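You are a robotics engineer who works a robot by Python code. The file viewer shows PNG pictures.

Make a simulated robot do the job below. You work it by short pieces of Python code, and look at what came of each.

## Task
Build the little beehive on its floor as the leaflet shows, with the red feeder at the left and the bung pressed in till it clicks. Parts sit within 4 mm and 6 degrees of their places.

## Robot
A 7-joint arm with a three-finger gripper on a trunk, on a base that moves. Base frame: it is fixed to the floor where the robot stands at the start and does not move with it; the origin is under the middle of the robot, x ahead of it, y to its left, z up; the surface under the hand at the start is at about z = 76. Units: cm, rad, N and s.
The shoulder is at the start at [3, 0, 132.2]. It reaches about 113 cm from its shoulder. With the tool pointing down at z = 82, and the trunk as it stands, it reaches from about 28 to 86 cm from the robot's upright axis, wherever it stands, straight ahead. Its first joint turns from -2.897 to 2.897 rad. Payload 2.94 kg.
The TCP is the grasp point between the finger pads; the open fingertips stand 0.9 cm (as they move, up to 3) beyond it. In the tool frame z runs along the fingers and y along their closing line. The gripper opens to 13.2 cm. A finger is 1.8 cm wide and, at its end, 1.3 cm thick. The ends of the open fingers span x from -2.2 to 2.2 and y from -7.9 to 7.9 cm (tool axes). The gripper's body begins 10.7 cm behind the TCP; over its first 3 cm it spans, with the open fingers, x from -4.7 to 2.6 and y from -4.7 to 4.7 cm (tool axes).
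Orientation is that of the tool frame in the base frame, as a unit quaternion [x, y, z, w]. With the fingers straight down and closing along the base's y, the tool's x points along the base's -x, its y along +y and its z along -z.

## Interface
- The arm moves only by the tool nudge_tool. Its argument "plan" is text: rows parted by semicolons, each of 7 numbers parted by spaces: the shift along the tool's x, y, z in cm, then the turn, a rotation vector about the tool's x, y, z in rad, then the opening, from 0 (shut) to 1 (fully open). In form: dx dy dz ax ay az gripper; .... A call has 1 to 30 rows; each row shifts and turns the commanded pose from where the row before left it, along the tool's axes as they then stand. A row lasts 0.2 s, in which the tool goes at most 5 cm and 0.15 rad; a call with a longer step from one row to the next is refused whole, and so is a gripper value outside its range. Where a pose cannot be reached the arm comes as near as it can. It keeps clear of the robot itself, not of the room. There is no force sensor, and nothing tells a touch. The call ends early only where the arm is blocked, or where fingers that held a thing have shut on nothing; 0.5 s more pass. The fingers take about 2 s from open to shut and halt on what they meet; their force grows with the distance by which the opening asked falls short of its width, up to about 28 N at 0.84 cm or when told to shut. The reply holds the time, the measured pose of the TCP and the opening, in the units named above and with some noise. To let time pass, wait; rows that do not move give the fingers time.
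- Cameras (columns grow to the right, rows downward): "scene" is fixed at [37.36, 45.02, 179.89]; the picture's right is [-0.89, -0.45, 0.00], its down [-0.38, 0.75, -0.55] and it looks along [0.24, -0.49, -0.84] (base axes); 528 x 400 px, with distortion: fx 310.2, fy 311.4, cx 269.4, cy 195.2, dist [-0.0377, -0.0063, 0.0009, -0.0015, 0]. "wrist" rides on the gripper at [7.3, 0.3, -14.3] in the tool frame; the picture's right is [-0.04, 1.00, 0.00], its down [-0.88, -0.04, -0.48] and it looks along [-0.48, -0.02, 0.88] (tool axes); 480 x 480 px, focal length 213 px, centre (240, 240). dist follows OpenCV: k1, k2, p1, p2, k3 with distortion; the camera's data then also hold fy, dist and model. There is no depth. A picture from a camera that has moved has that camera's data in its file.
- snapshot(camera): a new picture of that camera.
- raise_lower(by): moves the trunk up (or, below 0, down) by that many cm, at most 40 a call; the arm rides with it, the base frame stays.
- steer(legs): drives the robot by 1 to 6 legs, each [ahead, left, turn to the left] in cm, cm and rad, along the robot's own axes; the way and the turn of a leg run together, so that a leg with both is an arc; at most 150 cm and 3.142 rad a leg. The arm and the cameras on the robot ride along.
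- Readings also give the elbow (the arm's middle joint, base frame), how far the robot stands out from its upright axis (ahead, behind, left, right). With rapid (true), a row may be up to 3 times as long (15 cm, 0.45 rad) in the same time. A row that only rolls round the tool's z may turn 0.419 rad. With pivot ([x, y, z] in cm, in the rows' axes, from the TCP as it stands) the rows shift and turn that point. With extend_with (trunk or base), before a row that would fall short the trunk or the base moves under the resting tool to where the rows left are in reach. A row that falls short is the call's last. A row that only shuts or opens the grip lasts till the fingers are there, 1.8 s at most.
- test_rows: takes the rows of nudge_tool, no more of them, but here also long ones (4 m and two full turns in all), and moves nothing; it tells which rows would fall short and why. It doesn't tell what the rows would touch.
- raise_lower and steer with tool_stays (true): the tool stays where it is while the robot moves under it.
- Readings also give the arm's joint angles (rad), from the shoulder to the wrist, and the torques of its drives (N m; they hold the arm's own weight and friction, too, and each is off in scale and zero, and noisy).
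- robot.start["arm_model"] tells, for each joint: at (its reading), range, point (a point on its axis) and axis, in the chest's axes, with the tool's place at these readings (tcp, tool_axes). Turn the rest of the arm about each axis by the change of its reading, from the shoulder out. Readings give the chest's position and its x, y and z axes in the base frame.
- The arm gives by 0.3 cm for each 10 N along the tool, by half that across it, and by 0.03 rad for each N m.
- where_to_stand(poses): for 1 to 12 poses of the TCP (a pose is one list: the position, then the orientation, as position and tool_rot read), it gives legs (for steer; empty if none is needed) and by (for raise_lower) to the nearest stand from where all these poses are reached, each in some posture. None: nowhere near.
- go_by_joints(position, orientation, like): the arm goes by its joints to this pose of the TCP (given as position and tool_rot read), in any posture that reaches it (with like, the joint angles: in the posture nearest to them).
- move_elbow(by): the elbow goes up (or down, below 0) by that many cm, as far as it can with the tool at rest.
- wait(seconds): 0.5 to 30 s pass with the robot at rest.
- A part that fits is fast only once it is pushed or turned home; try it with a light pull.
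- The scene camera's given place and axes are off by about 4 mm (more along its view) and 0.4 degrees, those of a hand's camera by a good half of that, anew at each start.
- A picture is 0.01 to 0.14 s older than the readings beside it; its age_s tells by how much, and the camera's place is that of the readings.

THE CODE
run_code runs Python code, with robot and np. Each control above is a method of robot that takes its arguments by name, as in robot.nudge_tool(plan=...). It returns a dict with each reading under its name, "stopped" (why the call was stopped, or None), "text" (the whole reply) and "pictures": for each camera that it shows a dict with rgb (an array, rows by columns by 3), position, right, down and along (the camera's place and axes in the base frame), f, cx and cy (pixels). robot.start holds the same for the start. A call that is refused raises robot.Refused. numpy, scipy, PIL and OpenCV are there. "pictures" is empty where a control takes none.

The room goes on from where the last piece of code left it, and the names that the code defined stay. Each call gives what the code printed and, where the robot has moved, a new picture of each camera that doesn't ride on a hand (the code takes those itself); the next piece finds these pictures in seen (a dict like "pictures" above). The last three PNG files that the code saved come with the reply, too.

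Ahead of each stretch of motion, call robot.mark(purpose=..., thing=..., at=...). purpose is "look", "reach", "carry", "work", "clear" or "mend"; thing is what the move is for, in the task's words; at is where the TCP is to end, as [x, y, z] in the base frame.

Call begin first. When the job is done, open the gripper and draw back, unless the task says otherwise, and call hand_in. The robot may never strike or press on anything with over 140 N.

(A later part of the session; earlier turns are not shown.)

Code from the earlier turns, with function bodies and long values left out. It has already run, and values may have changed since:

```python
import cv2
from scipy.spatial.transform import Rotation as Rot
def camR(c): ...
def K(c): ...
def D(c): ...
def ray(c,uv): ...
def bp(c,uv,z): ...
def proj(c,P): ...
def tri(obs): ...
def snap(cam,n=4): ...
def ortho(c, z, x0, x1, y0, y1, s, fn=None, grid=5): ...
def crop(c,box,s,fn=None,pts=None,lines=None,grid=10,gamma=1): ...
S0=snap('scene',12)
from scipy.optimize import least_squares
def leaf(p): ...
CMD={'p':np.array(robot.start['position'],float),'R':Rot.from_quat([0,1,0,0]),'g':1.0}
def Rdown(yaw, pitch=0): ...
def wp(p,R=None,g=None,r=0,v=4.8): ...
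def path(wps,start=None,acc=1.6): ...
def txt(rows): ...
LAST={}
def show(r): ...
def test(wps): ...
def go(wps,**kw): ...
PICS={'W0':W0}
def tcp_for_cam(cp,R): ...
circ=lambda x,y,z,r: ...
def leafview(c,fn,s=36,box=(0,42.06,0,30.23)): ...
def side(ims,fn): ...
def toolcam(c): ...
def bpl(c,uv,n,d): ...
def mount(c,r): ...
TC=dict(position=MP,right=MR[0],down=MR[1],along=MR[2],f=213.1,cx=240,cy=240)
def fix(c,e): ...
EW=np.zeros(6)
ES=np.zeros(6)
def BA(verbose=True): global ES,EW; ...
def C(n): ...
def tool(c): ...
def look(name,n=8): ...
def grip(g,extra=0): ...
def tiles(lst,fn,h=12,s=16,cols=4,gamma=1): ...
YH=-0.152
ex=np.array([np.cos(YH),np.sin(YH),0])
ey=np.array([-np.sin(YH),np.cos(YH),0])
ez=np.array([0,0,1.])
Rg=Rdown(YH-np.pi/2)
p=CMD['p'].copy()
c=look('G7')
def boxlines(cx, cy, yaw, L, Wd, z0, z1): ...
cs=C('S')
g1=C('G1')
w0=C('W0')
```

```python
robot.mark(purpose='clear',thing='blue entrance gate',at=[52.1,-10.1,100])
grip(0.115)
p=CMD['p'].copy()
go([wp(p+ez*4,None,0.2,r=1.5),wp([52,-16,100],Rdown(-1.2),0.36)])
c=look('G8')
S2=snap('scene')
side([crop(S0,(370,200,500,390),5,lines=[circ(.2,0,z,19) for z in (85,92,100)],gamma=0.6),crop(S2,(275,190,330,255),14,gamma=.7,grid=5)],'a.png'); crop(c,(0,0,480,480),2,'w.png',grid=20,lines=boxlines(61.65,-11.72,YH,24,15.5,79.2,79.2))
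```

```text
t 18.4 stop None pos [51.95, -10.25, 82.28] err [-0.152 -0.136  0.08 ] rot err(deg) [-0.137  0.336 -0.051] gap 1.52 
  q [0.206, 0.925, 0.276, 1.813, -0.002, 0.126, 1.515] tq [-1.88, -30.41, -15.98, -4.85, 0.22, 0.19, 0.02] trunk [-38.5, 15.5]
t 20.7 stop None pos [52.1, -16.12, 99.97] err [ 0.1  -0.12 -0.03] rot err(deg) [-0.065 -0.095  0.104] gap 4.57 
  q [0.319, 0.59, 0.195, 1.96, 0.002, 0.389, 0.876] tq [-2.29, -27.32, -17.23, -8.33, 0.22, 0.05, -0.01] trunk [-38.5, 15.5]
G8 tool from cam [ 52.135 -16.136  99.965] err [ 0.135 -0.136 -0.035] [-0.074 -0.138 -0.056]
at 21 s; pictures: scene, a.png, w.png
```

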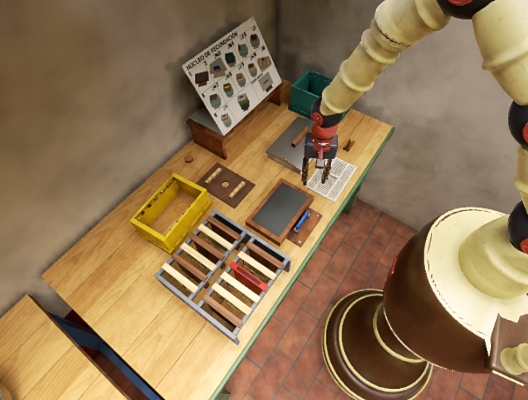

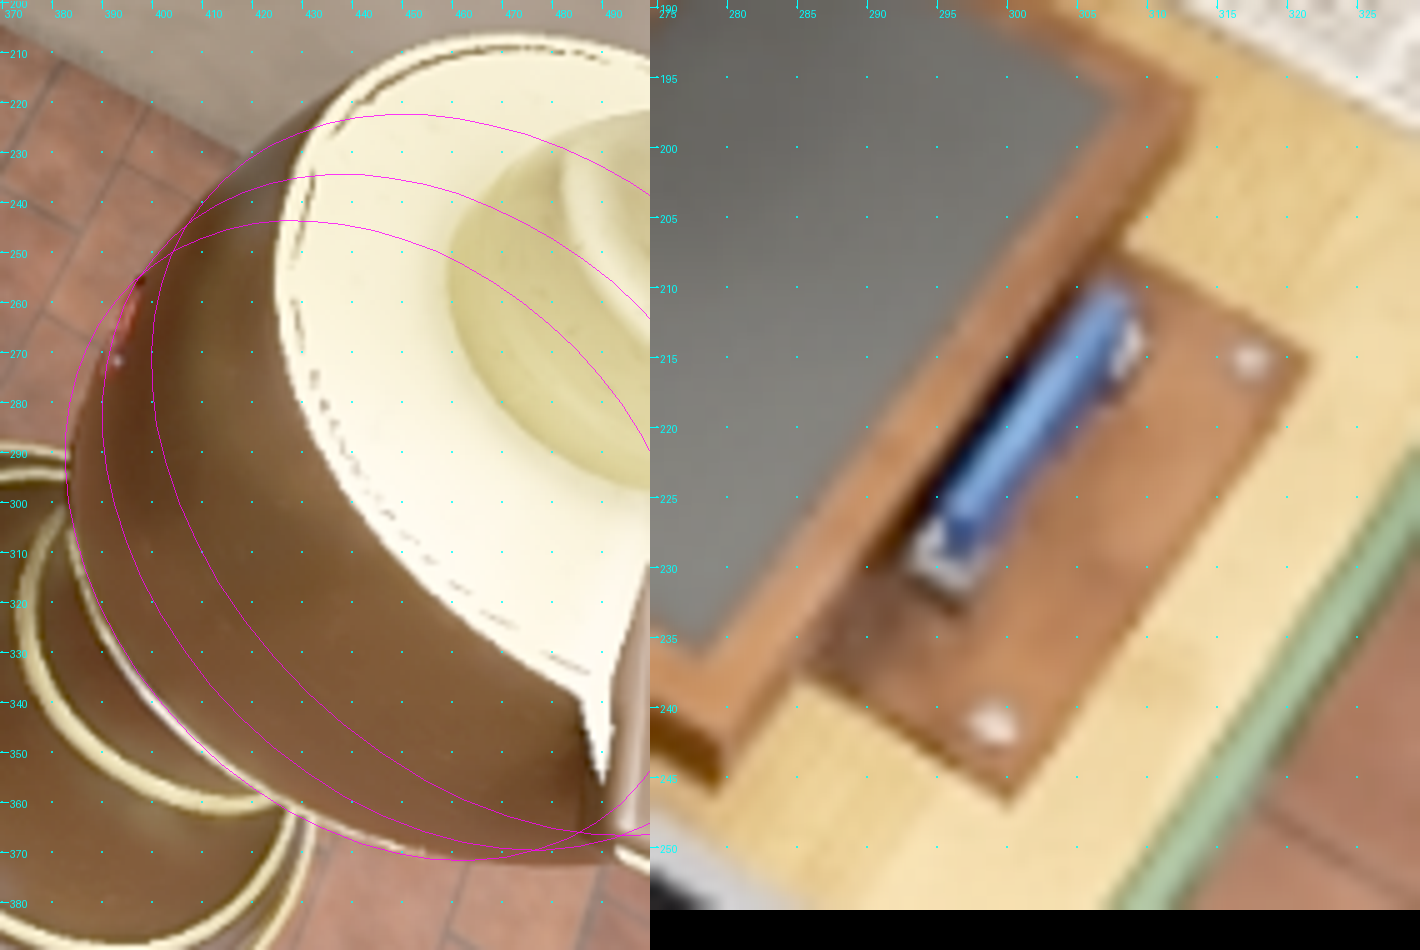

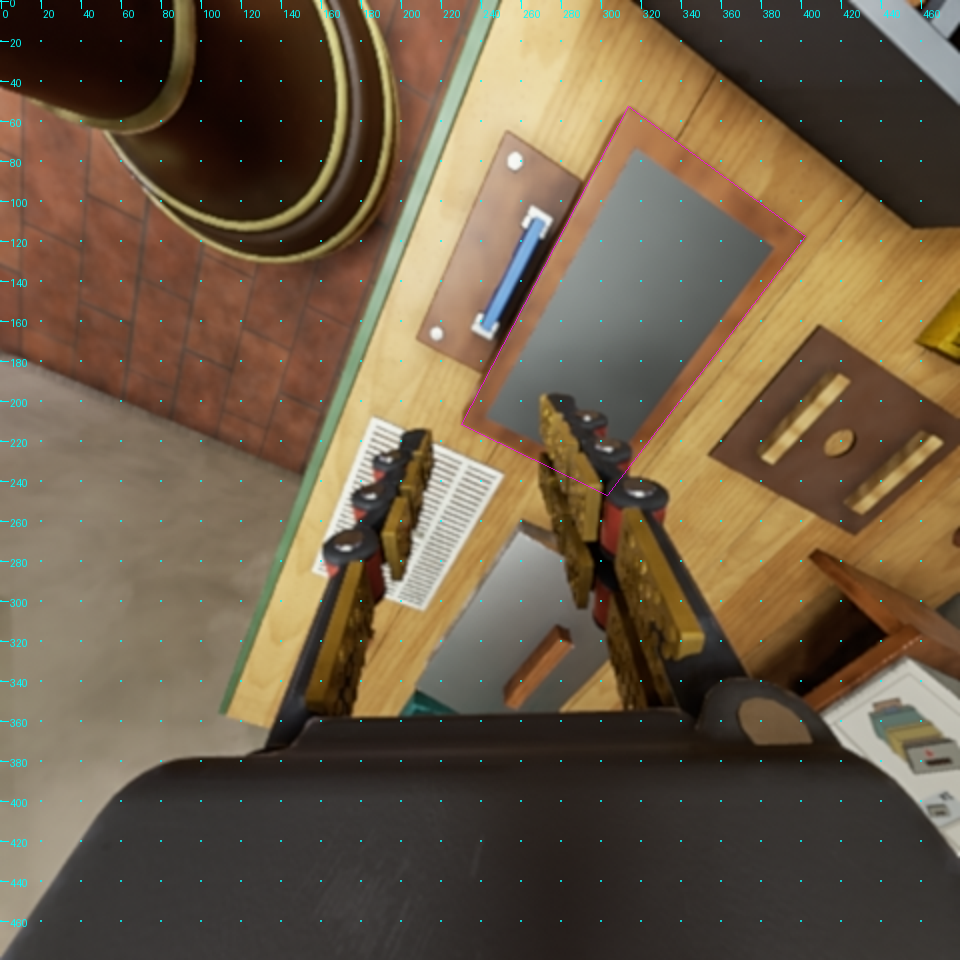

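```python
def rebase(r):
    LAST.clear(); LAST.update(r); c=snap('wrist',1); p,R=tool(c)
    Rm=Rot.concatenate([R,Rot.from_quat(r['tool_rot'])]).mean()
    CMD['p']=(p+np.array(r['position']))/2
    e=(Rm*CMD['R'].inv()).as_rotvec(); print('rot change',np.degrees(e)); return e
h0=LAST['robot x, y, heading']; p0=CMD['p'].copy()
robot.mark(purpose='reach',thing='green brood box',at=[70.8,-66.3,86])
r=robot.steer(legs=[[19.3,-16,0]]); print(h0,r['text'])
e=rebase(r); print(CMD['p']-p0)
```

```text
[0.23, -0.07, 0.001] time: 23.1
position: [71.09, -31.9, 100.09]
tool_rot: [0.564, 0.826, 0.001, 0.002]
finger_gap: 4.57
joint angles: [0.319, 0.586, 0.197, 1.963, 0.002, 0.387, 0.878]
joint torques: [-0.9, -26.66, -17.15, -8.4, 0.37, 0.21, -0.06]
elbow: [51.97, -25.83, 163.85]
trunk travel left (down, up): [-38.5, 15.5]
robot x, y, heading: [18.95, -16.04, 0.004]
stands out: [57.9, 30.0, 27.0, 27.0]
chest position: [19.75, -15.98, 132.06]
chest axes: [[1.0, 0.0017, -0.0041], [-0.0017, 1.0, 0.0], [0.0041, 0.0, 1.0]]
rot change [-0.088 -0.211  0.147]
[ 19.046 -15.956   0.127]
at 23 s; pictures: scene
```

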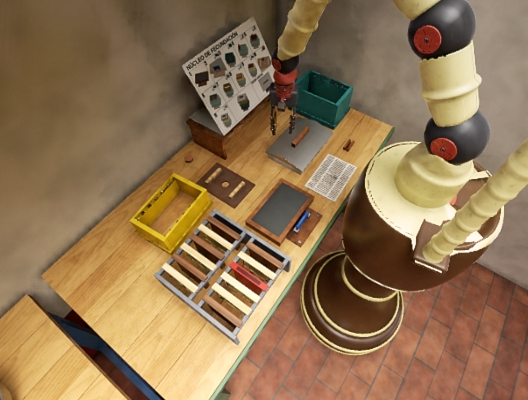

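```python
CMD['R']=Rot.from_euler('z',np.radians(0.1))*CMD['R']
from scipy.ndimage import map_coordinates, gaussian_filter1d
def edge_pts(c,A,B,n=25,w=4,sign=0,chan=None,mask=None,thr=3):
    # strongest edge across the projected segment A-B
    ts=np.linspace(0,1,n); P=A+ts[:,None]*(B-A); uv=proj(c,P); d=proj(c,P+0.01*(B-A))-uv; d/=np.linalg.norm(d,axis=1)[:,None]+1e-9
    nn=np.stack([-d[:,1],d[:,0]],1); s=np.arange(-w-1,w+1.01,0.25); out=[]; H,Wd=c['rgb'].shape[:2]; img=c['rgb'].astype(float)
    for t,u,dd,n_ in zip(ts,uv,d,nn):
        if not(w+2<u[0]<Wd-w-3 and w+2<u[1]<H-w-3): continue
        if mask is not None and mask[int(u[1]),int(u[0])]: continue
        q=u[None,None]+s[:,None,None]*n_+np.array([-1.5,0,1.5])[None,:,None]*dd
        pr=np.stack([map_coordinates(img[...,k],[q[...,1],q[...,0]],order=1).mean(1) for k in range(3)],1)
        g=gaussian_filter1d(pr,2,axis=0,order=1)*4
        m=np.linalg.norm(g,axis=1) if not sign else sign*(g@(np.array(chan if chan is not None else [.577]*3)))
        i=4+np.argmax(m[4:-4])
        if m[i]<thr or i in(4,len(m)-5): continue
        o=(m[i-1]-m[i+1])/(2*(m[i-1]-2*m[i]+m[i+1])-1e-9)
        out.append((t,u+(s[i]+o*.25)*n_,n_))
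    return out
def fmask(gap):
    t=fix(TC,EW); m=np.zeros((480,480),np.uint8); m[350:]=1; m[335:,345:420]=1
    zt=3.0 if gap<8 else 1.5
    for s,xx in((-1,1.1),(1,2.4)):
        for za,zb,ya,yb in((zt,-5.5,gap/2-.1,gap/2+1.7),(-4,-10.5,min(gap/2,2.5)-.1,max(gap/2+2.2,4.2))):
            if za<0: pts=[[x,s*y,-4] for x in(-xx,xx) for y in(gap/2-.1,gap/2+2.2)]+[[x,s*y,-10.5] for x in(-xx,xx) for y in(1.7,4.3)]
            else: pts=[[x,s*y,z] for x in(-xx,xx) for y in(ya,yb) for z in(za,zb)]
            cv2.fillConvexPoly(m,cv2.convexHull(proj(t,pts).astype(np.int32)),1)
    return cv2.dilate(m,np.ones((7,7),np.uint8))
def fit(model,x0,sig,views,ws=(5,3,2),n=25,verbose=True):
    # model(x,view index)->list of (A,B[,sign]); views: list of (cam,mask)
    x0=np.array(x0,float); x=x0.copy(); sig=np.array(sig,float)
    for w in ws:
        M=[]
        for vi,(c,mask) in enumerate(views):
            for si,sg in enumerate(model(x,vi)):
                e=edge_pts(c,sg[0],sg[1],n,w,sg[2] if len(sg)>2 else 0,sg[3] if len(sg)>3 else None,mask)
                if e: M.append((vi,si,np.array([k[0] for k in e]),np.array([k[1] for k in e]),np.array([k[2] for k in e])))
        def res(x,parts=False):
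            sg=[model(x,vi) for vi in range(len(views))]; r=[]
            for vi,si,t,u,nn in M:
                A,B=sg[vi][si][:2]; r.append(((proj(views[vi][0],A+t[:,None]*(B-A))-u)*nn).sum(1))
            if parts: return r
            return np.concatenate(r+[(x-x0)/sig])
        x=least_squares(res,x,loss='cauchy',f_scale=0.7,x_scale=sig).x
    if verbose: print('fit',x,[(m[0],m[1],len(r),round(float(np.median(r)),1)) for m,r in zip(M,res(x,True))])
    return x
def rect(cx,cy,z,yaw,L,Wd,inset=0.04,R=None):
    R=R if R is not None else Rot.from_euler('z',yaw)
    q=[np.array([cx,cy,z])+R.apply([sx*Wd/2,sy*L/2,0]) for sx,sy in [(-1,1),(1,1),(1,-1),(-1,-1),(-1,1)]]
    return [(a+(b-a)*inset,b+(a-b)*inset) for a,b in zip(q[:-1],q[1:])]
for vs in (['G4'],['G8'],['G4','G8','G6','W0']):
    gaps={'G4':.8,'G6':.8,'G8':4.6,'W0':13.2}
    xf=fit(lambda x,v:rect(*x[:6])+rect(*x[:4],x[6],x[7]),[61.65,-11.72,79.2,YH,24,15.5,21,12.4],[1,1,1 if len(vs)>1 else .001,.1,1,1,1,1],[(C(v),fmask(gaps[v])) for v in vs],ws=(2,1.5))
Rb=Rdown(-0.141)
go([wp([70.8,-66.3,99],Rb,0.36,r=2),wp([70.8,-66.3,96.5],Rb,0.36)])
c=look('B1'); crop(c,(0,0,480,400),3,'w.png',grid=20,gamma=.7,lines=boxlines(69.85,-73.2,-0.141+np.pi/2,24,15.5,89.6,89.6))
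```

```text
fit [ 61.671 -11.724  79.2    -0.156  24.109  15.614  20.912  12.517] [(0, 0, 24, 0.0), (0, 1, 25, -0.1), (0, 2, 3, -0.4), (0, 3, 11, 0.2), (0, 4, 25, -0.0), (0, 5, 25, 0.0), (0, 6, 4, 0.2), (0, 7, 12, -0.1)]
fit [ 61.662 -11.7    79.2    -0.157  24.075  15.602  20.943  12.417] [(0, 0, 25, 0.0), (0, 1, 20, -0.2), (0, 2, 11, -0.2), (0, 3, 22, 0.1), (0, 4, 25, -0.1), (0, 5, 20, 0.1), (0, 6, 9, 0.3), (0, 7, 25, -0.1)]
fit [ 61.661 -11.733  79.215  -0.155  24.088  15.623  20.911  12.49 ] [(0, 0, 25, 0.3), (0, 1, 25, -0.1), (0, 2, 3, -0.5), (0, 3, 11, -0.0), (0, 4, 25, 0.1), (0, 5, 25, 0.1), (0, 6, 4, 0.2), (0, 7, 12, -0.1), (1, 0, 25, 0.3), (1, 1, 20, -0.3), (1, 2, 11, -0.5), (1, 3, 22, 0.1), (1, 4, 25, 0.4), (1, 5, 20, -0.1), (1, 6, 9, 0.1), (1, 7, 25, -0.3), (2, 0, 20, -0.4), (2, 1, 19, 0.1), (2, 2, 1, -0.2), (2, 3, 10, 0.3), (2, 4, 24, -0.2), (2, 5, 24, 0.0), (2, 6, 2, 0.3), (2, 7, 13, 0.1), (3, 1, 7, 0.1), (3, 2, 21, 0.4), (3, 5, 6, 0.2), (3, 6, 19, -0.1)]
t 26.4 stop None pos [70.97, -66.56, 96.38] err [ 0.17 -0.26 -0.12] rot err(deg) [-0.147 -0.449  0.054] gap 4.57 
  q [0.808, 0.949, 0.101, 1.393, 0.009, 0.688, -0.672] tq [-2.21, -36.89, -21.78, -10.93, 0.38, 0.34, 0.0] trunk [-38.5, 15.5]
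B1 tool from cam [ 70.995 -66.472  96.498] err [ 0.195 -0.172 -0.002] [-0.013 -0.379 -0.002]
at 26 s; pictures: scene, w.png
```

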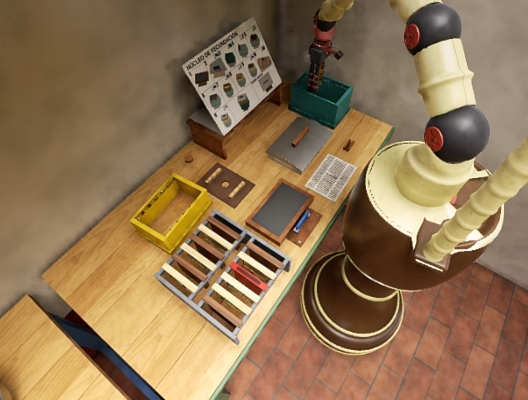

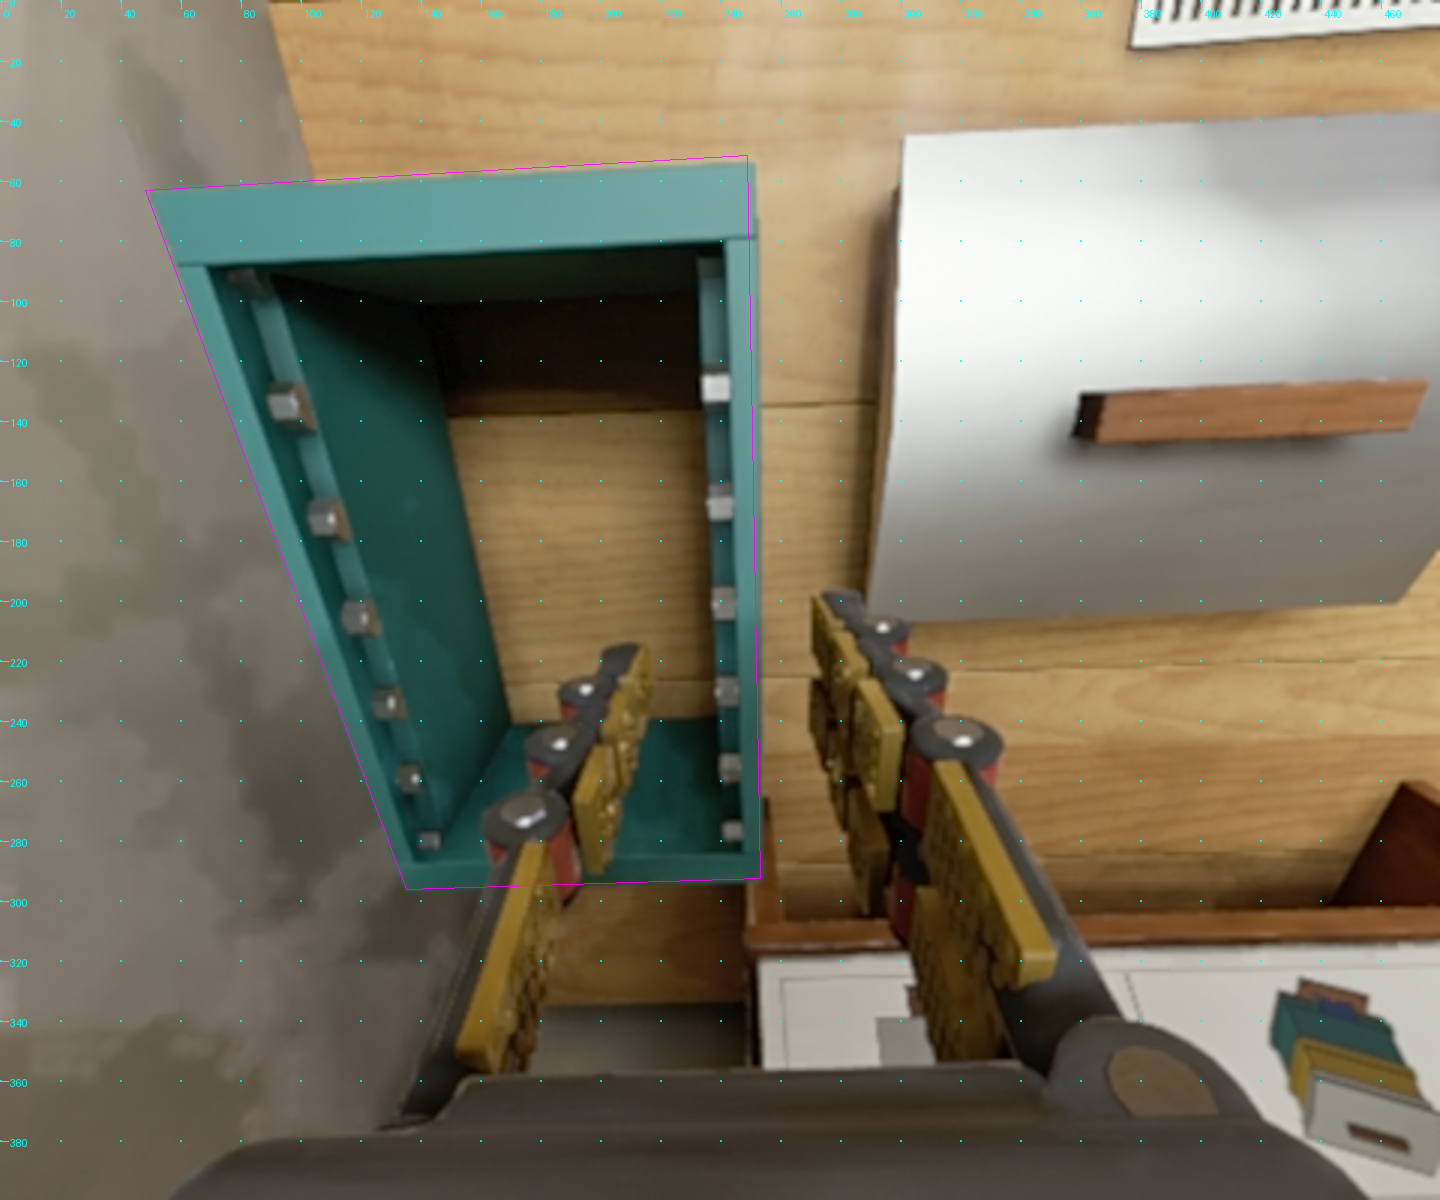

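```python
HC=np.array([61.665,-11.72,0]); YH=-0.156; ex=np.array([np.cos(YH),np.sin(YH),0]); ey=np.array([-np.sin(YH),np.cos(YH),0])
gaps.update(B1=4.6,G1=5.4)
xg=fit(lambda x,v:rect(*x[:6]),[69.9,-73.15,89.6,-0.145+np.pi/2,24.05,15.6],[1,1,1,.1,.05,.05],[(C('B1'),fmask(4.6))],ws=(4,2))
xg2=fit(lambda x,v:rect(*x[:6]),xg,[1,1,1,.1,1,1],[(C('B1'),fmask(4.6)),(C('G1'),fmask(5.4)),(C('S'),None)],ws=(2,1.5))
xi=fit(lambda x,v:rect(*xg[:4],*x),[21,14],[1,1],[(C('B1'),fmask(4.6))],ws=(3,2))
c=C('B1'); side([crop(c,(60,75,150,190),8,gamma=.6),crop(c,(215,75,265,190),8,gamma=.6)],'a.png')
Rx=Rot.from_euler('z',xg[3]); loc=lambda P:Rx.inv().apply(P-xg[:3])
for uv in [(238,128),(239.5,167),(240.7,201),(241.7,230),(243,255.5),(244,276.5)]: print(loc(bp(c,uv,xg[2]-1.2)))
for uv in [(94,134.5),(107,172),(118,206),(127.5,234),(136,259),(142.5,279.5)]: print(loc(bp(c,uv,xg[2]-1.2)))
```

```text
fit [ 69.963 -73.114  89.643   1.423  24.042  15.685] [(0, 0, 25, -0.0), (0, 1, 24, 0.0), (0, 2, 9, -0.0), (0, 3, 25, 0.0)]
fit [ 69.913 -73.08   89.722   1.423  23.898  15.621] [(0, 0, 25, -0.0), (0, 1, 25, 0.1), (0, 2, 9, 0.3), (0, 3, 25, 0.1), (1, 1, 11, -0.1), (2, 0, 5, 0.8), (2, 1, 9, 0.2), (2, 2, 25, -0.2), (2, 3, 23, -0.9)]
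fit [20.924 14.041] [(0, 0, 25, 0.0), (0, 1, 25, -0.2), (0, 2, 8, -0.3), (0, 3, 25, 0.1)]
[ 6.541  7.042 -1.2  ]
[ 6.546  3.594 -1.2  ]
[ 6.54   0.075 -1.2  ]
[ 6.532 -3.399 -1.2  ]
[ 6.575 -6.902 -1.2  ]
[  6.606 -10.167  -1.2  ]
[-6.907  7.007 -1.2  ]
[-6.839  3.606 -1.2  ]
[-6.853  0.005 -1.2  ]
[-6.814 -3.428 -1.2  ]
[-6.773 -6.932 -1.2  ]
[ -6.797 -10.177  -1.2  ]
at 26 s; pictures: a.png
```

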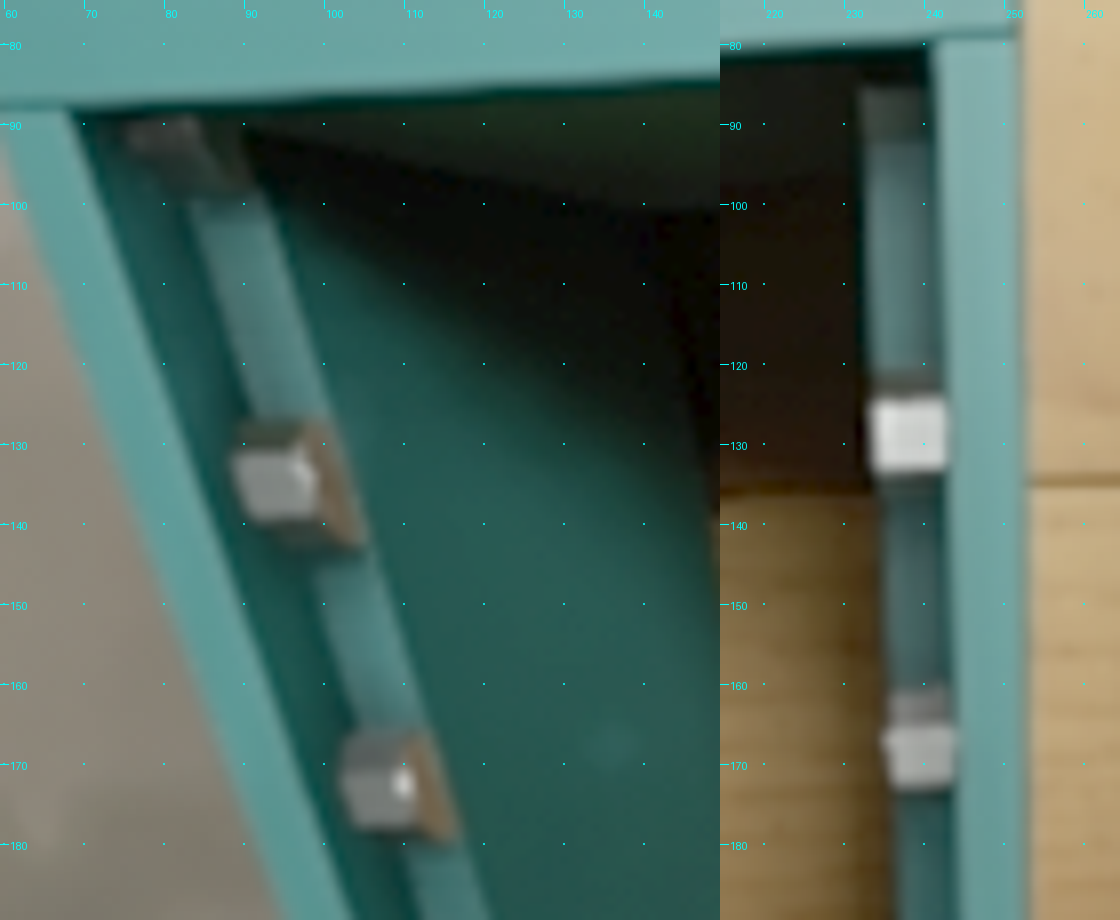

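```python
def meas():
    c=snap('wrist',1); p,R=tool(c)
    return (p+np.array(LAST['position']))/2, Rot.concatenate([R,Rot.from_quat(LAST['tool_rot'])]).mean()
def sync(k=0.8):
    p,R=meas(); CMD['p']=CMD['p']+k*(p-CMD['p'])
sync()
CMD['R']=Rot.from_rotvec(np.radians([-0.05,-0.15,0]))*CMD['R']
Rb=Rdown(-0.148)
go([wp([70.98,-66.15,93],Rb,0.33,r=1),wp([70.98,-66.15,83.7],Rb,0.27,v=3)])
c=look('B2')
grip(0)
c=look('B3')
robot.mark(purpose='carry',thing='green brood box',at=list(HC-7.03*ex+ez*85.6))
go([wp([70.98,-66.15,88],Rb,v=1.5)])
c=look('B4')
side([crop(C('B3'),(0,0,400,400),2,grid=20,gamma=.7,lines=boxlines(*xg[[0,1,3,4,5,2,2]])),crop(c,(0,0,400,400),2,grid=20,gamma=.7,lines=boxlines(*xg[[0,1,3,4,5]],xg[2]+4.3,xg[2]+4.3))],'a.png')
```

```text
t 28.2 stop None pos [70.78, -66.01, 83.59] err [-0.2   0.14 -0.11] rot err(deg) [0.131 0.22  0.104] gap 3.59 
  q [0.801, 1.154, 0.15, 1.257, -0.002, 0.578, -0.653] tq [-2.11, -38.07, -21.19, -9.63, 0.32, 0.18, 0.0] trunk [-38.5, 15.5]
B2 tool from cam [ 70.968 -65.976  83.672] err [-0.012  0.174 -0.028] [0.017 0.14  0.072]
t 29.3 stop None pos [70.84, -66.0, 83.46] err [-0.14  0.15 -0.24] rot err(deg) [0.131 0.22  0.104] gap 1.6 
  q [0.801, 1.154, 0.15, 1.255, -0.003, 0.579, -0.651] tq [-2.51, -37.17, -20.84, -9.58, 0.3, 0.9, 0.14] trunk [-38.5, 15.5]
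B3 tool from cam [ 70.753 -65.949  83.663] err [-0.227  0.201 -0.037] [0.039 0.286 0.161]
t 30.9 stop None pos [70.96, -65.89, 87.91] err [-0.02  0.26 -0.09] rot err(deg) [ 0.457 -0.034  0.104] gap 1.6 
  q [0.801, 1.072, 0.148, 1.307, 0.009, 0.614, -0.66] tq [-1.81, -41.15, -24.97, -12.42, 0.27, 0.12, -0.01] trunk [-38.5, 15.5]
B4 tool from cam [ 70.996 -65.904  87.953] err [ 0.016  0.246 -0.047] [0.366 0.151 0.106]
at 31 s; pictures: scene, a.png
```

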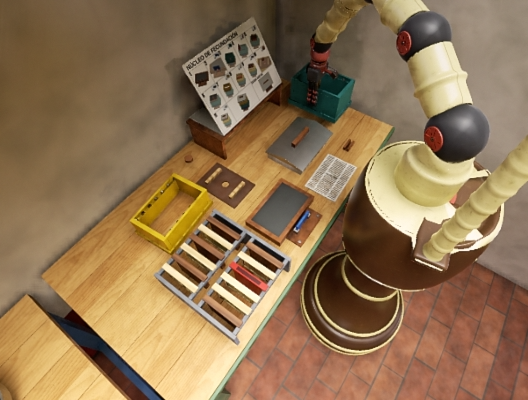

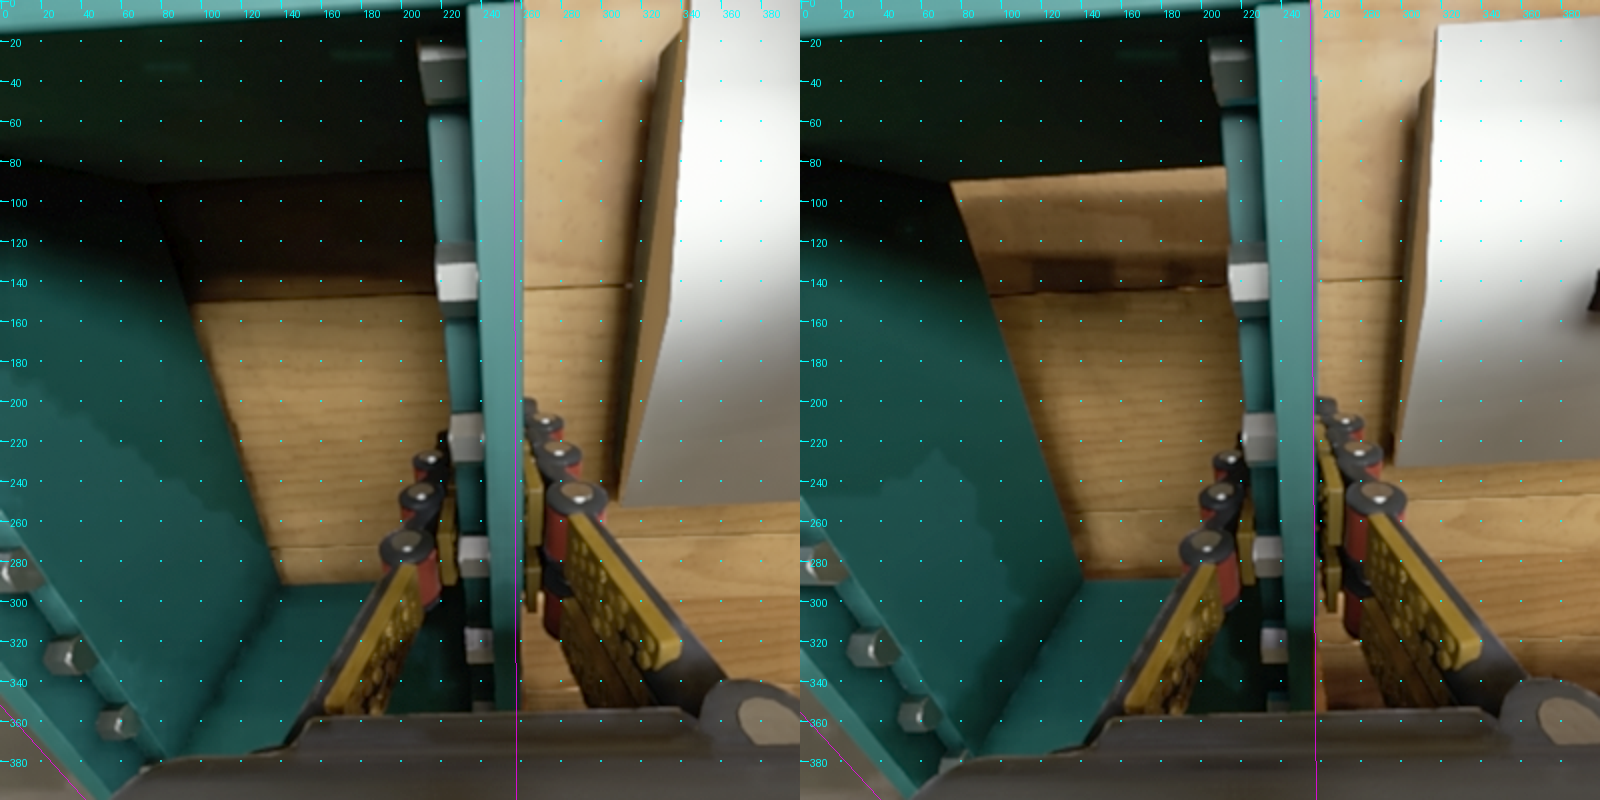

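```python
xb=fit(lambda x,v:[rect(xg[0],xg[1],x[0],xg[3],x[1],x[2])[i] for i in(0,2,3)],[77.2,20.95,12.5],[1,.3,.3],[(C('B1'),fmask(4.6)),(C('B2'),fmask(3.6))],ws=(4,2))
def boxmodel(H):
    def m(x,v):
        R=Rot.from_rotvec([x[4],x[5],0])*Rot.from_euler('z',x[3]); o=x[:3]
        ot=rect(*o,0,24.03,15.65,R=R); it=rect(*o,0,20.95,14.05,R=R); ib=rect(*(o-R.apply([0,0,H])),0,20.95,12.5,inset=.1,R=R)
        return ot+it+[ib[0],ib[2],ib[3]]
    return m
HG=xg[2]-xb[0]; print(HG)
X={}
for n,x0 in (('B2',np.r_[xg[:4],0,0]),('B3',np.r_[xg[:4]+[0,.15,0,0],0,0]),('B4',np.r_[xg[:4]+[0.15,.05,4.1,0],0.025,0])):
    X[n]=fit(boxmodel(HG),x0,[1,1,1,.1,.1,.1],[(C(n),fmask(3.6 if n=='B2' else 1.6)*(np.arange(480)[None]>90))],ws=(7,4,2)); print(np.degrees(X[n][3:]))
crop(C('B4'),(0,0,400,410),2.5,'a.png',grid=20,gamma=.7,lines=[np.array(s) for s in boxmodel(HG)(X['B4'],0)])
```

```text
fit [77.116 21.021 12.681] [(0, 0, 13, 0.0), (0, 1, 8, 0.1), (0, 2, 22, 0.3), (1, 0, 3, -1.9), (1, 1, 4, 0.8), (1, 2, 18, -0.3)]
12.52607418807223
fit [ 69.903 -73.076  89.663   1.423   0.02   -0.014] [(0, 1, 15, -0.4), (0, 3, 7, 0.6), (0, 5, 17, 0.3), (0, 7, 9, 0.0), (0, 8, 9, -0.0), (0, 9, 2, -0.9), (0, 10, 21, -0.1)]
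[81.56   1.135 -0.822]
fit [ 70.036 -72.941  89.86    1.42    0.031   0.009] [(0, 1, 3, -1.9), (0, 3, 7, 0.6), (0, 4, 9, 0.0), (0, 5, 17, 0.1), (0, 7, 8, -0.6), (0, 8, 10, 0.1), (0, 9, 2, 0.6), (0, 10, 20, -0.2)]
[81.388  1.754  0.538]
fit [ 70.064 -73.062  93.66    1.422   0.02    0.003] [(0, 1, 8, 1.2), (0, 3, 7, 0.1), (0, 4, 10, 0.0), (0, 5, 16, -0.1), (0, 7, 9, -0.2), (0, 8, 25, 0.0), (0, 9, 3, 0.9), (0, 10, 25, 0.0)]
[81.467  1.128  0.196]
at 31 s; pictures: a.png
```

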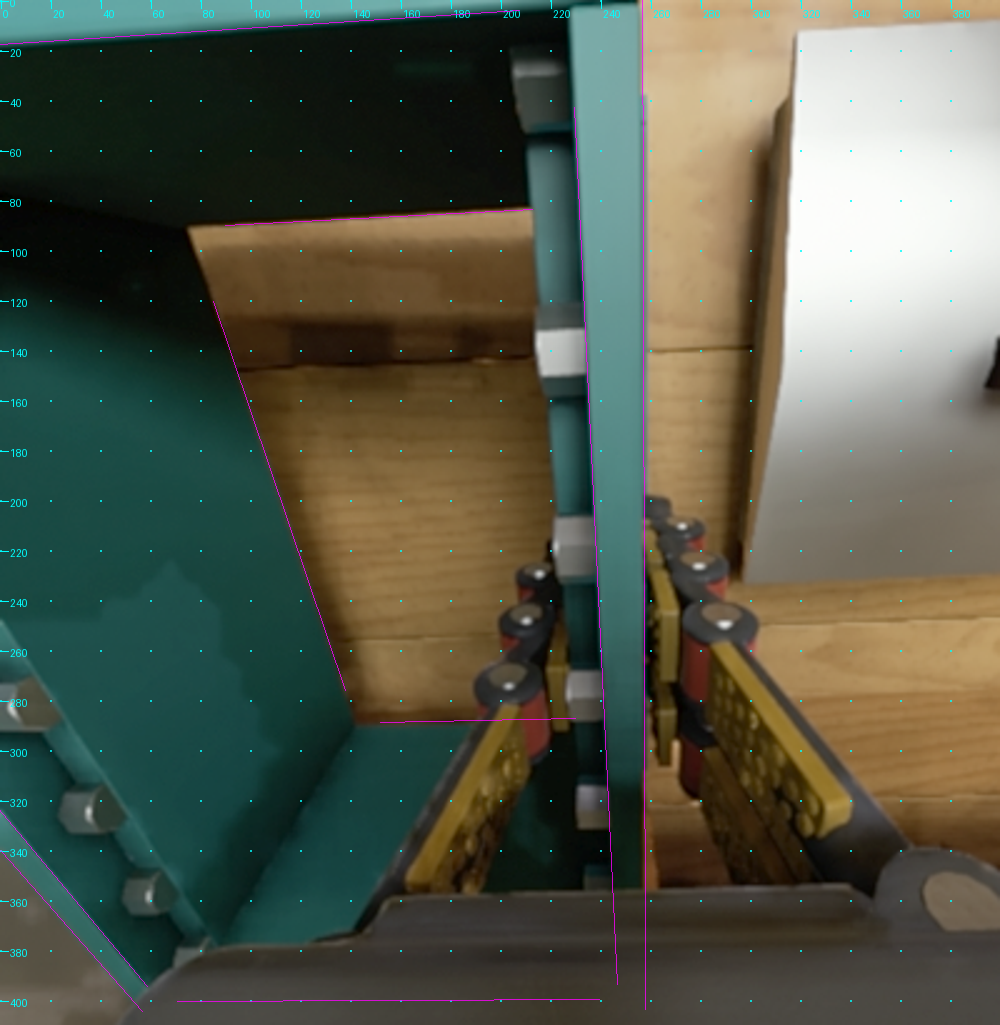

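```python
L=[(76,90),(141,291),(33,327),(58,361),(12,283),(230,140),(232,218),(235,277),(239,322),(232,12),(218,27),(82,381)]
tiles([(n,u,v) for n in('B2','B4') for u,v in L[:6]]+[(n,u,v) for n in('B2','B4') for u,v in L[6:]],'a.png',h=16,s=8,cols=6,gamma=.5)
```

```text
at 31 s; pictures: a.png
```

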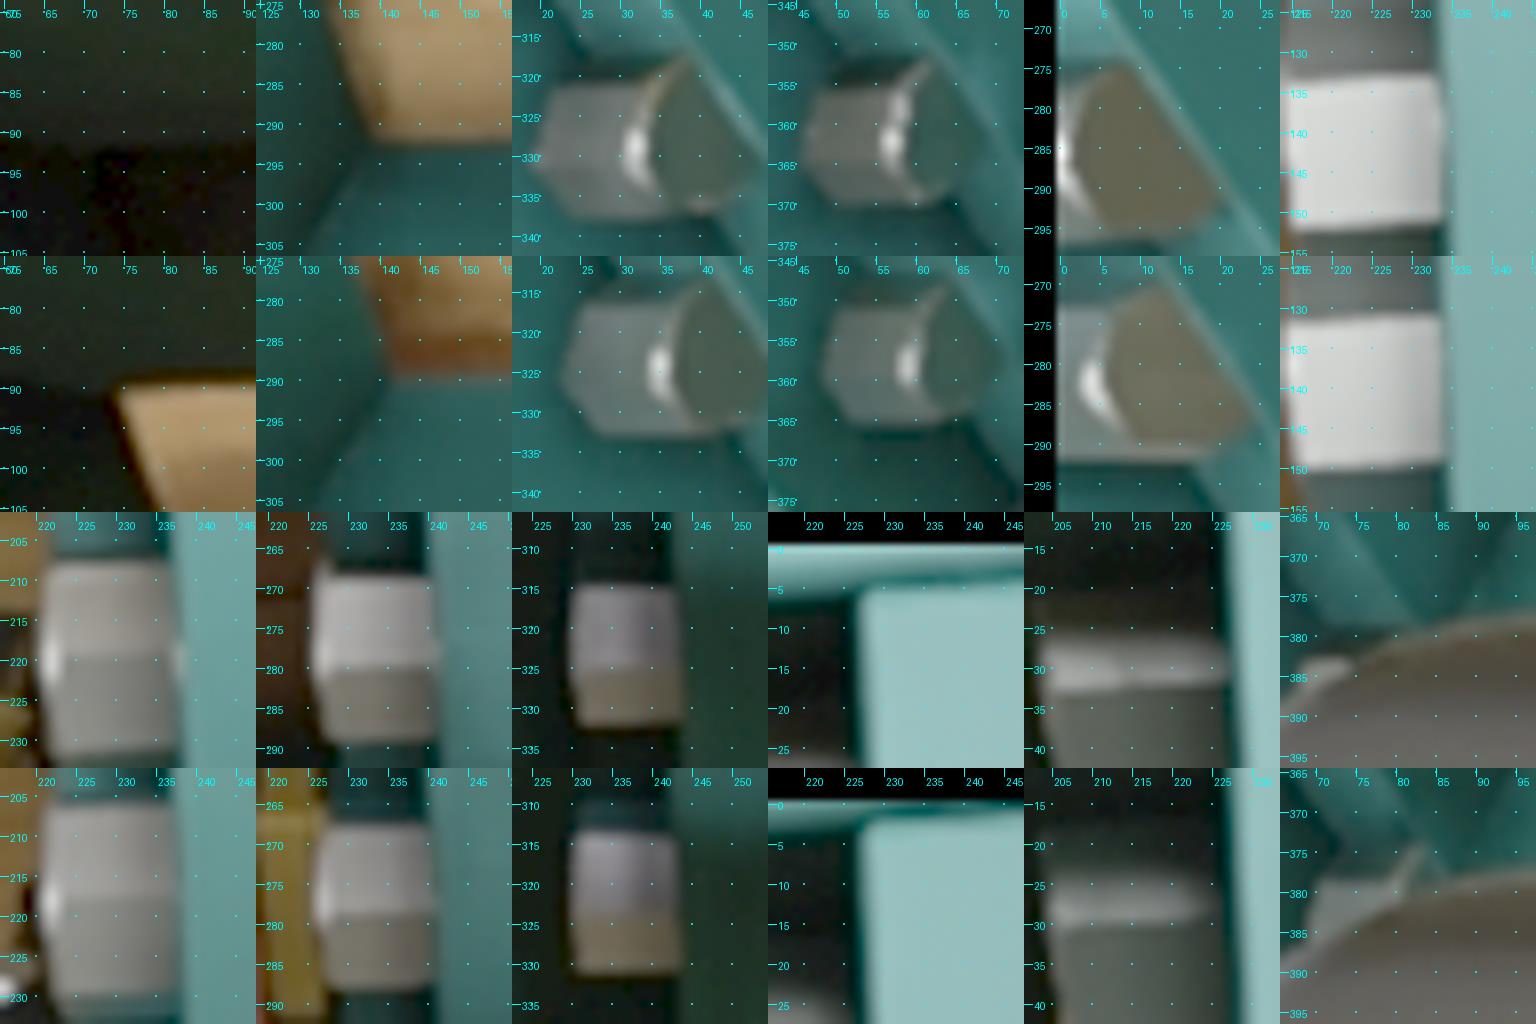

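```python
def relpose(c0,c1,pairs,o0,R0,guess):
    P=np.array([bp(c0,a,z) for a,b,z in pairs]); Q=R0.inv().apply(P-o0); U=np.array([b for a,b,z in pairs])
    s=least_squares(lambda x:(proj(c1,x[:3]+(Rot.from_rotvec(x[3:])*R0).apply(Q))-U).ravel(),np.r_[o0+guess,0,0,0])
    print(Q,'\n',s.x[:3],np.degrees(s.x[3:]),'res',np.round(s.fun,1)); return s.x[:3],Rot.from_rotvec(s.x[3:])*R0
pairs=[((71.5,91.5),(74,90),77.1),((138.5,291.5),(141,289.5),77.1),((32,328.7),(35,324.2),88.8),((57,362),(59,358),88.8),((-.3,285.5),(3.7,282),88.8),((214,133.7),(213.8,131.7),88.8),((222,220),(222,218),88.8),((230.5,332.3),(230.5,331.3),88.5),((226.5,5.7),(227,2.7),89.65)]
og,Rgb=relpose(C('B2'),C('B4'),pairs,xg[:3],Rot.from_euler('z',xg[3]),[0,0,4.2])
def inhand(name,o,R):
    p,Rt=tool(PICS[name]); return Rt.inv().apply(o-p),Rt.inv()*R
def tcp_for(h,o,R):
    Rt=R*h[1].inv(); return o-Rt.apply(h[0]),Rt
hg=inhand('B4',og,Rgb); print(hg[0],hg[1].as_euler('xyz',degrees=True))
pt,Rt=tcp_for(hg,HC+ez*(79.2+12.5),Rot.from_euler('z',YH+np.pi)); print(pt,np.degrees((Rt*Rdown(YH+np.pi/2).inv()).as_rotvec()))
W=[wp([70.5,-66,97],None,r=5),wp([60,-25,97],Rdown(1.2),r=5),wp(pt+ez*8,Rt,r=2),wp(pt+ez*3.2,Rt)]
test(W)
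```

```text
[[ -6.188  10.398 -12.543]
 [ -6.42  -10.594 -12.543]
 [ -6.101  -3.156  -0.843]
 [ -6.068  -6.546  -0.843]
 [ -6.128   0.286  -0.843]
 [  6.287   7.164  -0.843]
 [  6.297   3.623  -0.843]
 [  6.162  -4.357  -1.143]
 [  7.041  10.301   0.007]] 
 [ 69.933 -73.069  93.739] [1.168 0.124 0.005] res [ 0.7 -0.  -0.5 -0.2 -0.1  0.6  0.4 -0.1 -0.5 -0.2  0.5  0.1  0.2  0.4  0.2 -0.7 -0.5 -0.1]
[ 0.029 -7.209 -5.829] [-179.909    0.797   90.076]
[ 54.629 -10.584  85.772] [-0.035 -0.802  0.076]
18 rows: every row is in reach
at 31 s; pictures: scene
```

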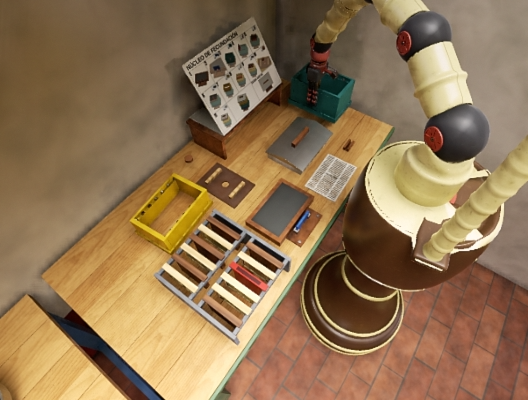

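```python
W=[wp([70.5,-66,96],None,r=4),wp([58,-20,95.5],Rdown(1.25),r=5),wp(pt+ez*7,Rt,r=2.5),wp(pt+ez*2.4,Rt,v=2.5)]
go(W); c=look('B5')
def held(h,name=None):
    p,R=meas() if name is None else tool(PICS[name]); return p+R.apply(h[0]),R*h[1]
o,R=held(hg); print(o-HC,np.degrees((R*Rot.from_euler('z',YH+np.pi).inv()).as_rotvec()),'bottom',o-R.apply([0,0,13])-HC)
S3=snap('scene')
side([crop(c,(0,0,400,400),2.2,grid=20,gamma=.5,lines=boxlines(*HC[:2],YH,20.92,12.48,79.2,79.2)),crop(fix(S3,ES),(220,150,340,260),6,lines=boxlines(*HC[:2],YH,24,15.6,o[2],o[2]))],'a.png')
```

```text
t 35.5 stop None pos [54.56, -10.25, 88.12] err [-0.069  0.334 -0.052] rot err(deg) [-0.391  0.591  0.261] gap 1.6 
  q [-0.178, 0.204, 1.084, 1.829, -0.38, 0.019, -0.86] tq [-2.56, -21.29, -16.55, -4.33, 0.27, 0.01, 0.03] trunk [-38.5, 15.5]
B5 tool from cam [ 54.515 -10.17   88.076] err [-0.114  0.415 -0.096] [-0.435  0.624  0.213]
[-0.025  0.446 93.959] [-0.413  0.607  0.237] bottom [-0.162  0.352 80.96 ]
at 36 s; pictures: scene, a.png
```

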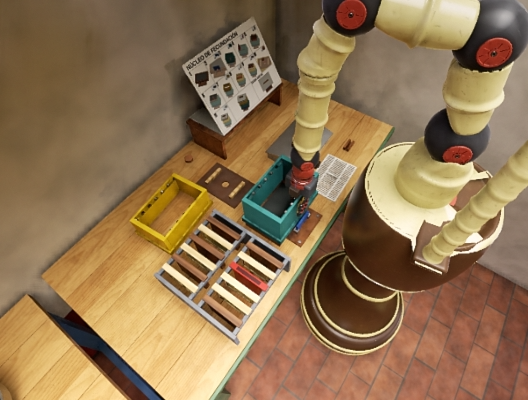

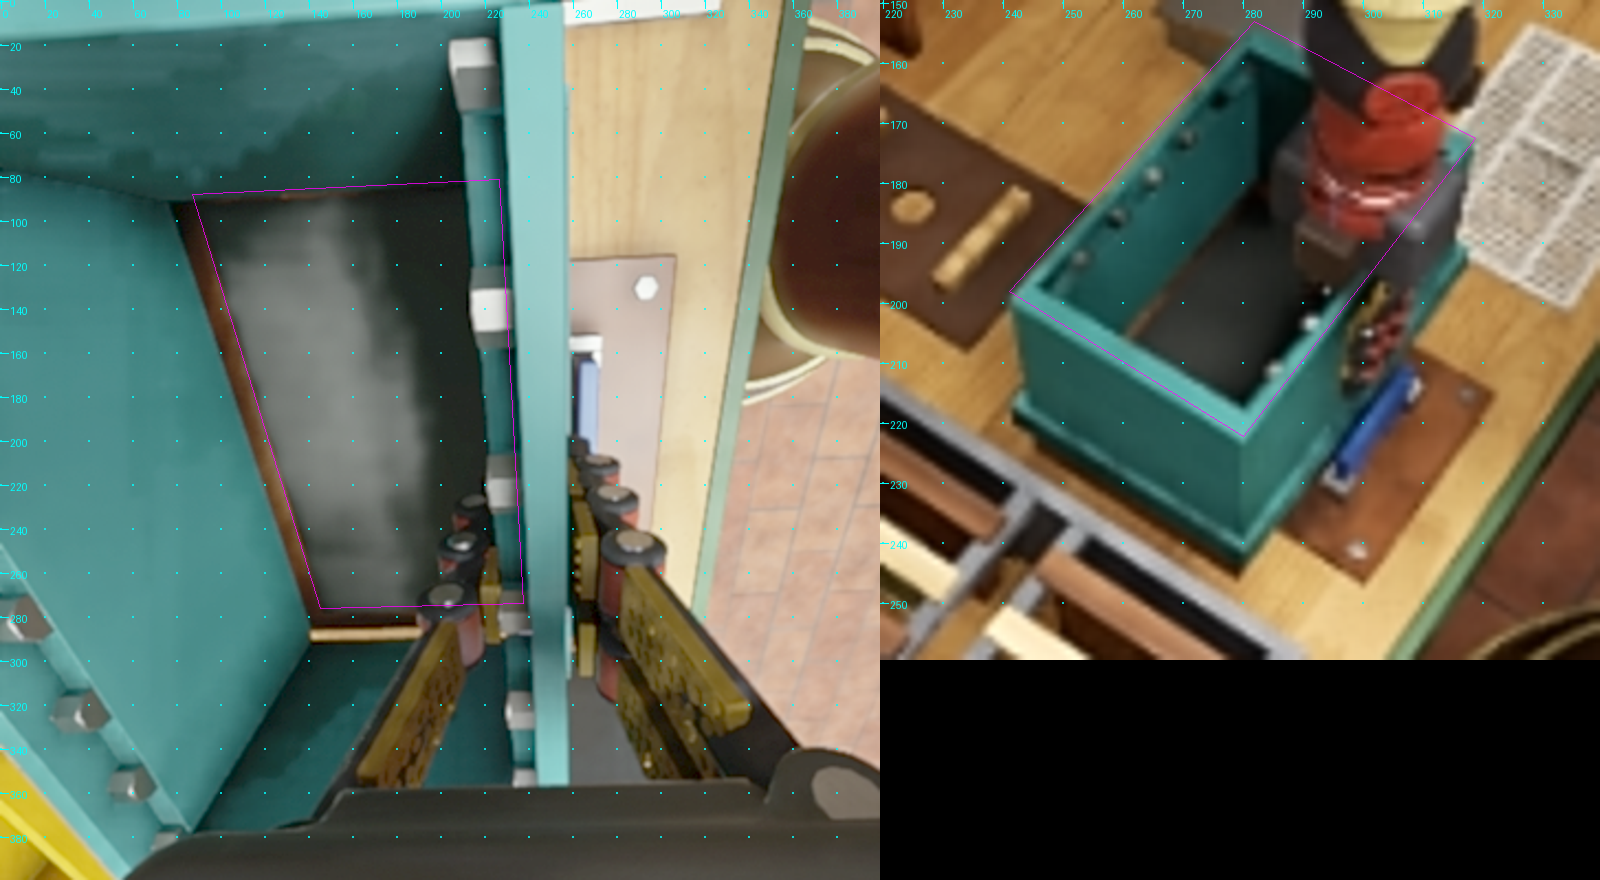

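```python
def floorfit(name):
    return fit(lambda x,v:[rect(x[0],x[1],79.2,x[2],20.92,12.48,inset=.1)[i] for i in(0,1,2)],[*HC[:2],YH],[1,1,.1],[(C(name),fmask(1.6)|(np.arange(480)[None]>205))],ws=(3,2))
floorfit('B5'); print(bp(C('B5'),(293.3,130.3),76.7), bp(C('G8'),(218,166),76.7))
def corr(h,o,R):
    # command that brings the held thing to (o,R), allowing for the present offset
    p,Rm=meas(); pt,Rt=tcp_for(h,o,R); return CMD['p']+(pt-p),Rt*Rm.inv()*CMD['R']
def report(h,o0,R0,d=0):
    o,R=held(h); print('held off',o-o0,'bottom',o-R.apply([0,0,d])-o0,np.degrees((R*R0.inv()).as_rotvec()))
RH=Rot.from_euler('z',YH+np.pi)
p,R=corr(hg,HC+ez*93.1,RH); go([wp(p,R,v=1)]); c=look('B6'); report(hg,HC,RH,13); floorfit('B6')
crop(c,(0,0,400,400),2.5,'a.png',grid=20,gamma=.5,lines=boxlines(*HC[:2],YH,20.92,12.48,79.2,79.2))
```

```text
fit [ 61.615 -11.578  -0.152] [(0, 0, 5, 0.9), (0, 1, 22, 0.1), (0, 2, 15, 0.0)]
[ 47.92 -15.96  76.7 ] [ 47.984 -16.203  76.7  ]
t 37.1 stop None pos [54.75, -10.9, 87.15] err [ 0.029  0.059 -0.095] rot err(deg) [0.094 0.152 0.095] gap 1.6 
  q [-0.147, 0.194, 1.136, 1.794, -0.403, -0.01, -0.86] tq [-2.3, -21.46, -16.29, -4.06, 0.38, -0.12, -0.02] trunk [-38.5, 15.5]
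B6 tool from cam [ 54.682 -10.822  87.256] err [-0.039  0.137  0.011] [0.027 0.123 0.055]
held off [ 0.035 -0.346 93.179] bottom [ 0.141 -0.238 80.18 ] [ 0.473 -0.47  -0.163]
fit [ 61.607 -11.711  -0.17 ] [(0, 0, 1, -1.6), (0, 1, 24, -0.1), (0, 2, 1, -0.1)]
at 37 s; pictures: scene, a.png
```

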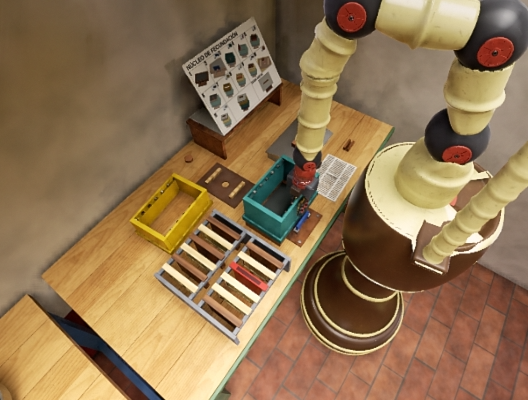

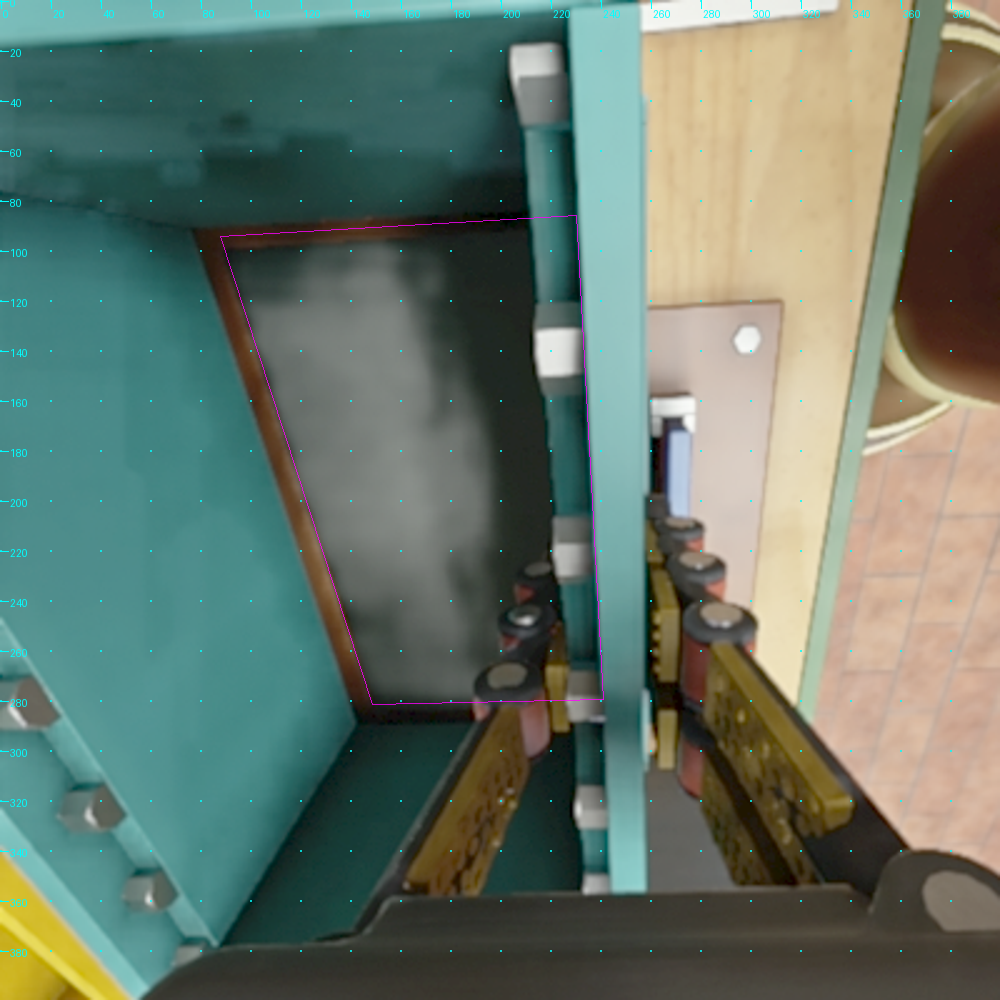

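```python
tiles([('B5',296,124),('B6',302,128),('G8',214,167),('G8',256,72),('B6',88,97),('B6',148,281),('B6',270,165),('G8',243,163),('G8',238,210),('G8',316,63),('G8',393,120),('B5',146,280)],'a.png',h=16,s=12,cols=4,gamma=.5)
```

```text
at 37 s; pictures: a.png
```

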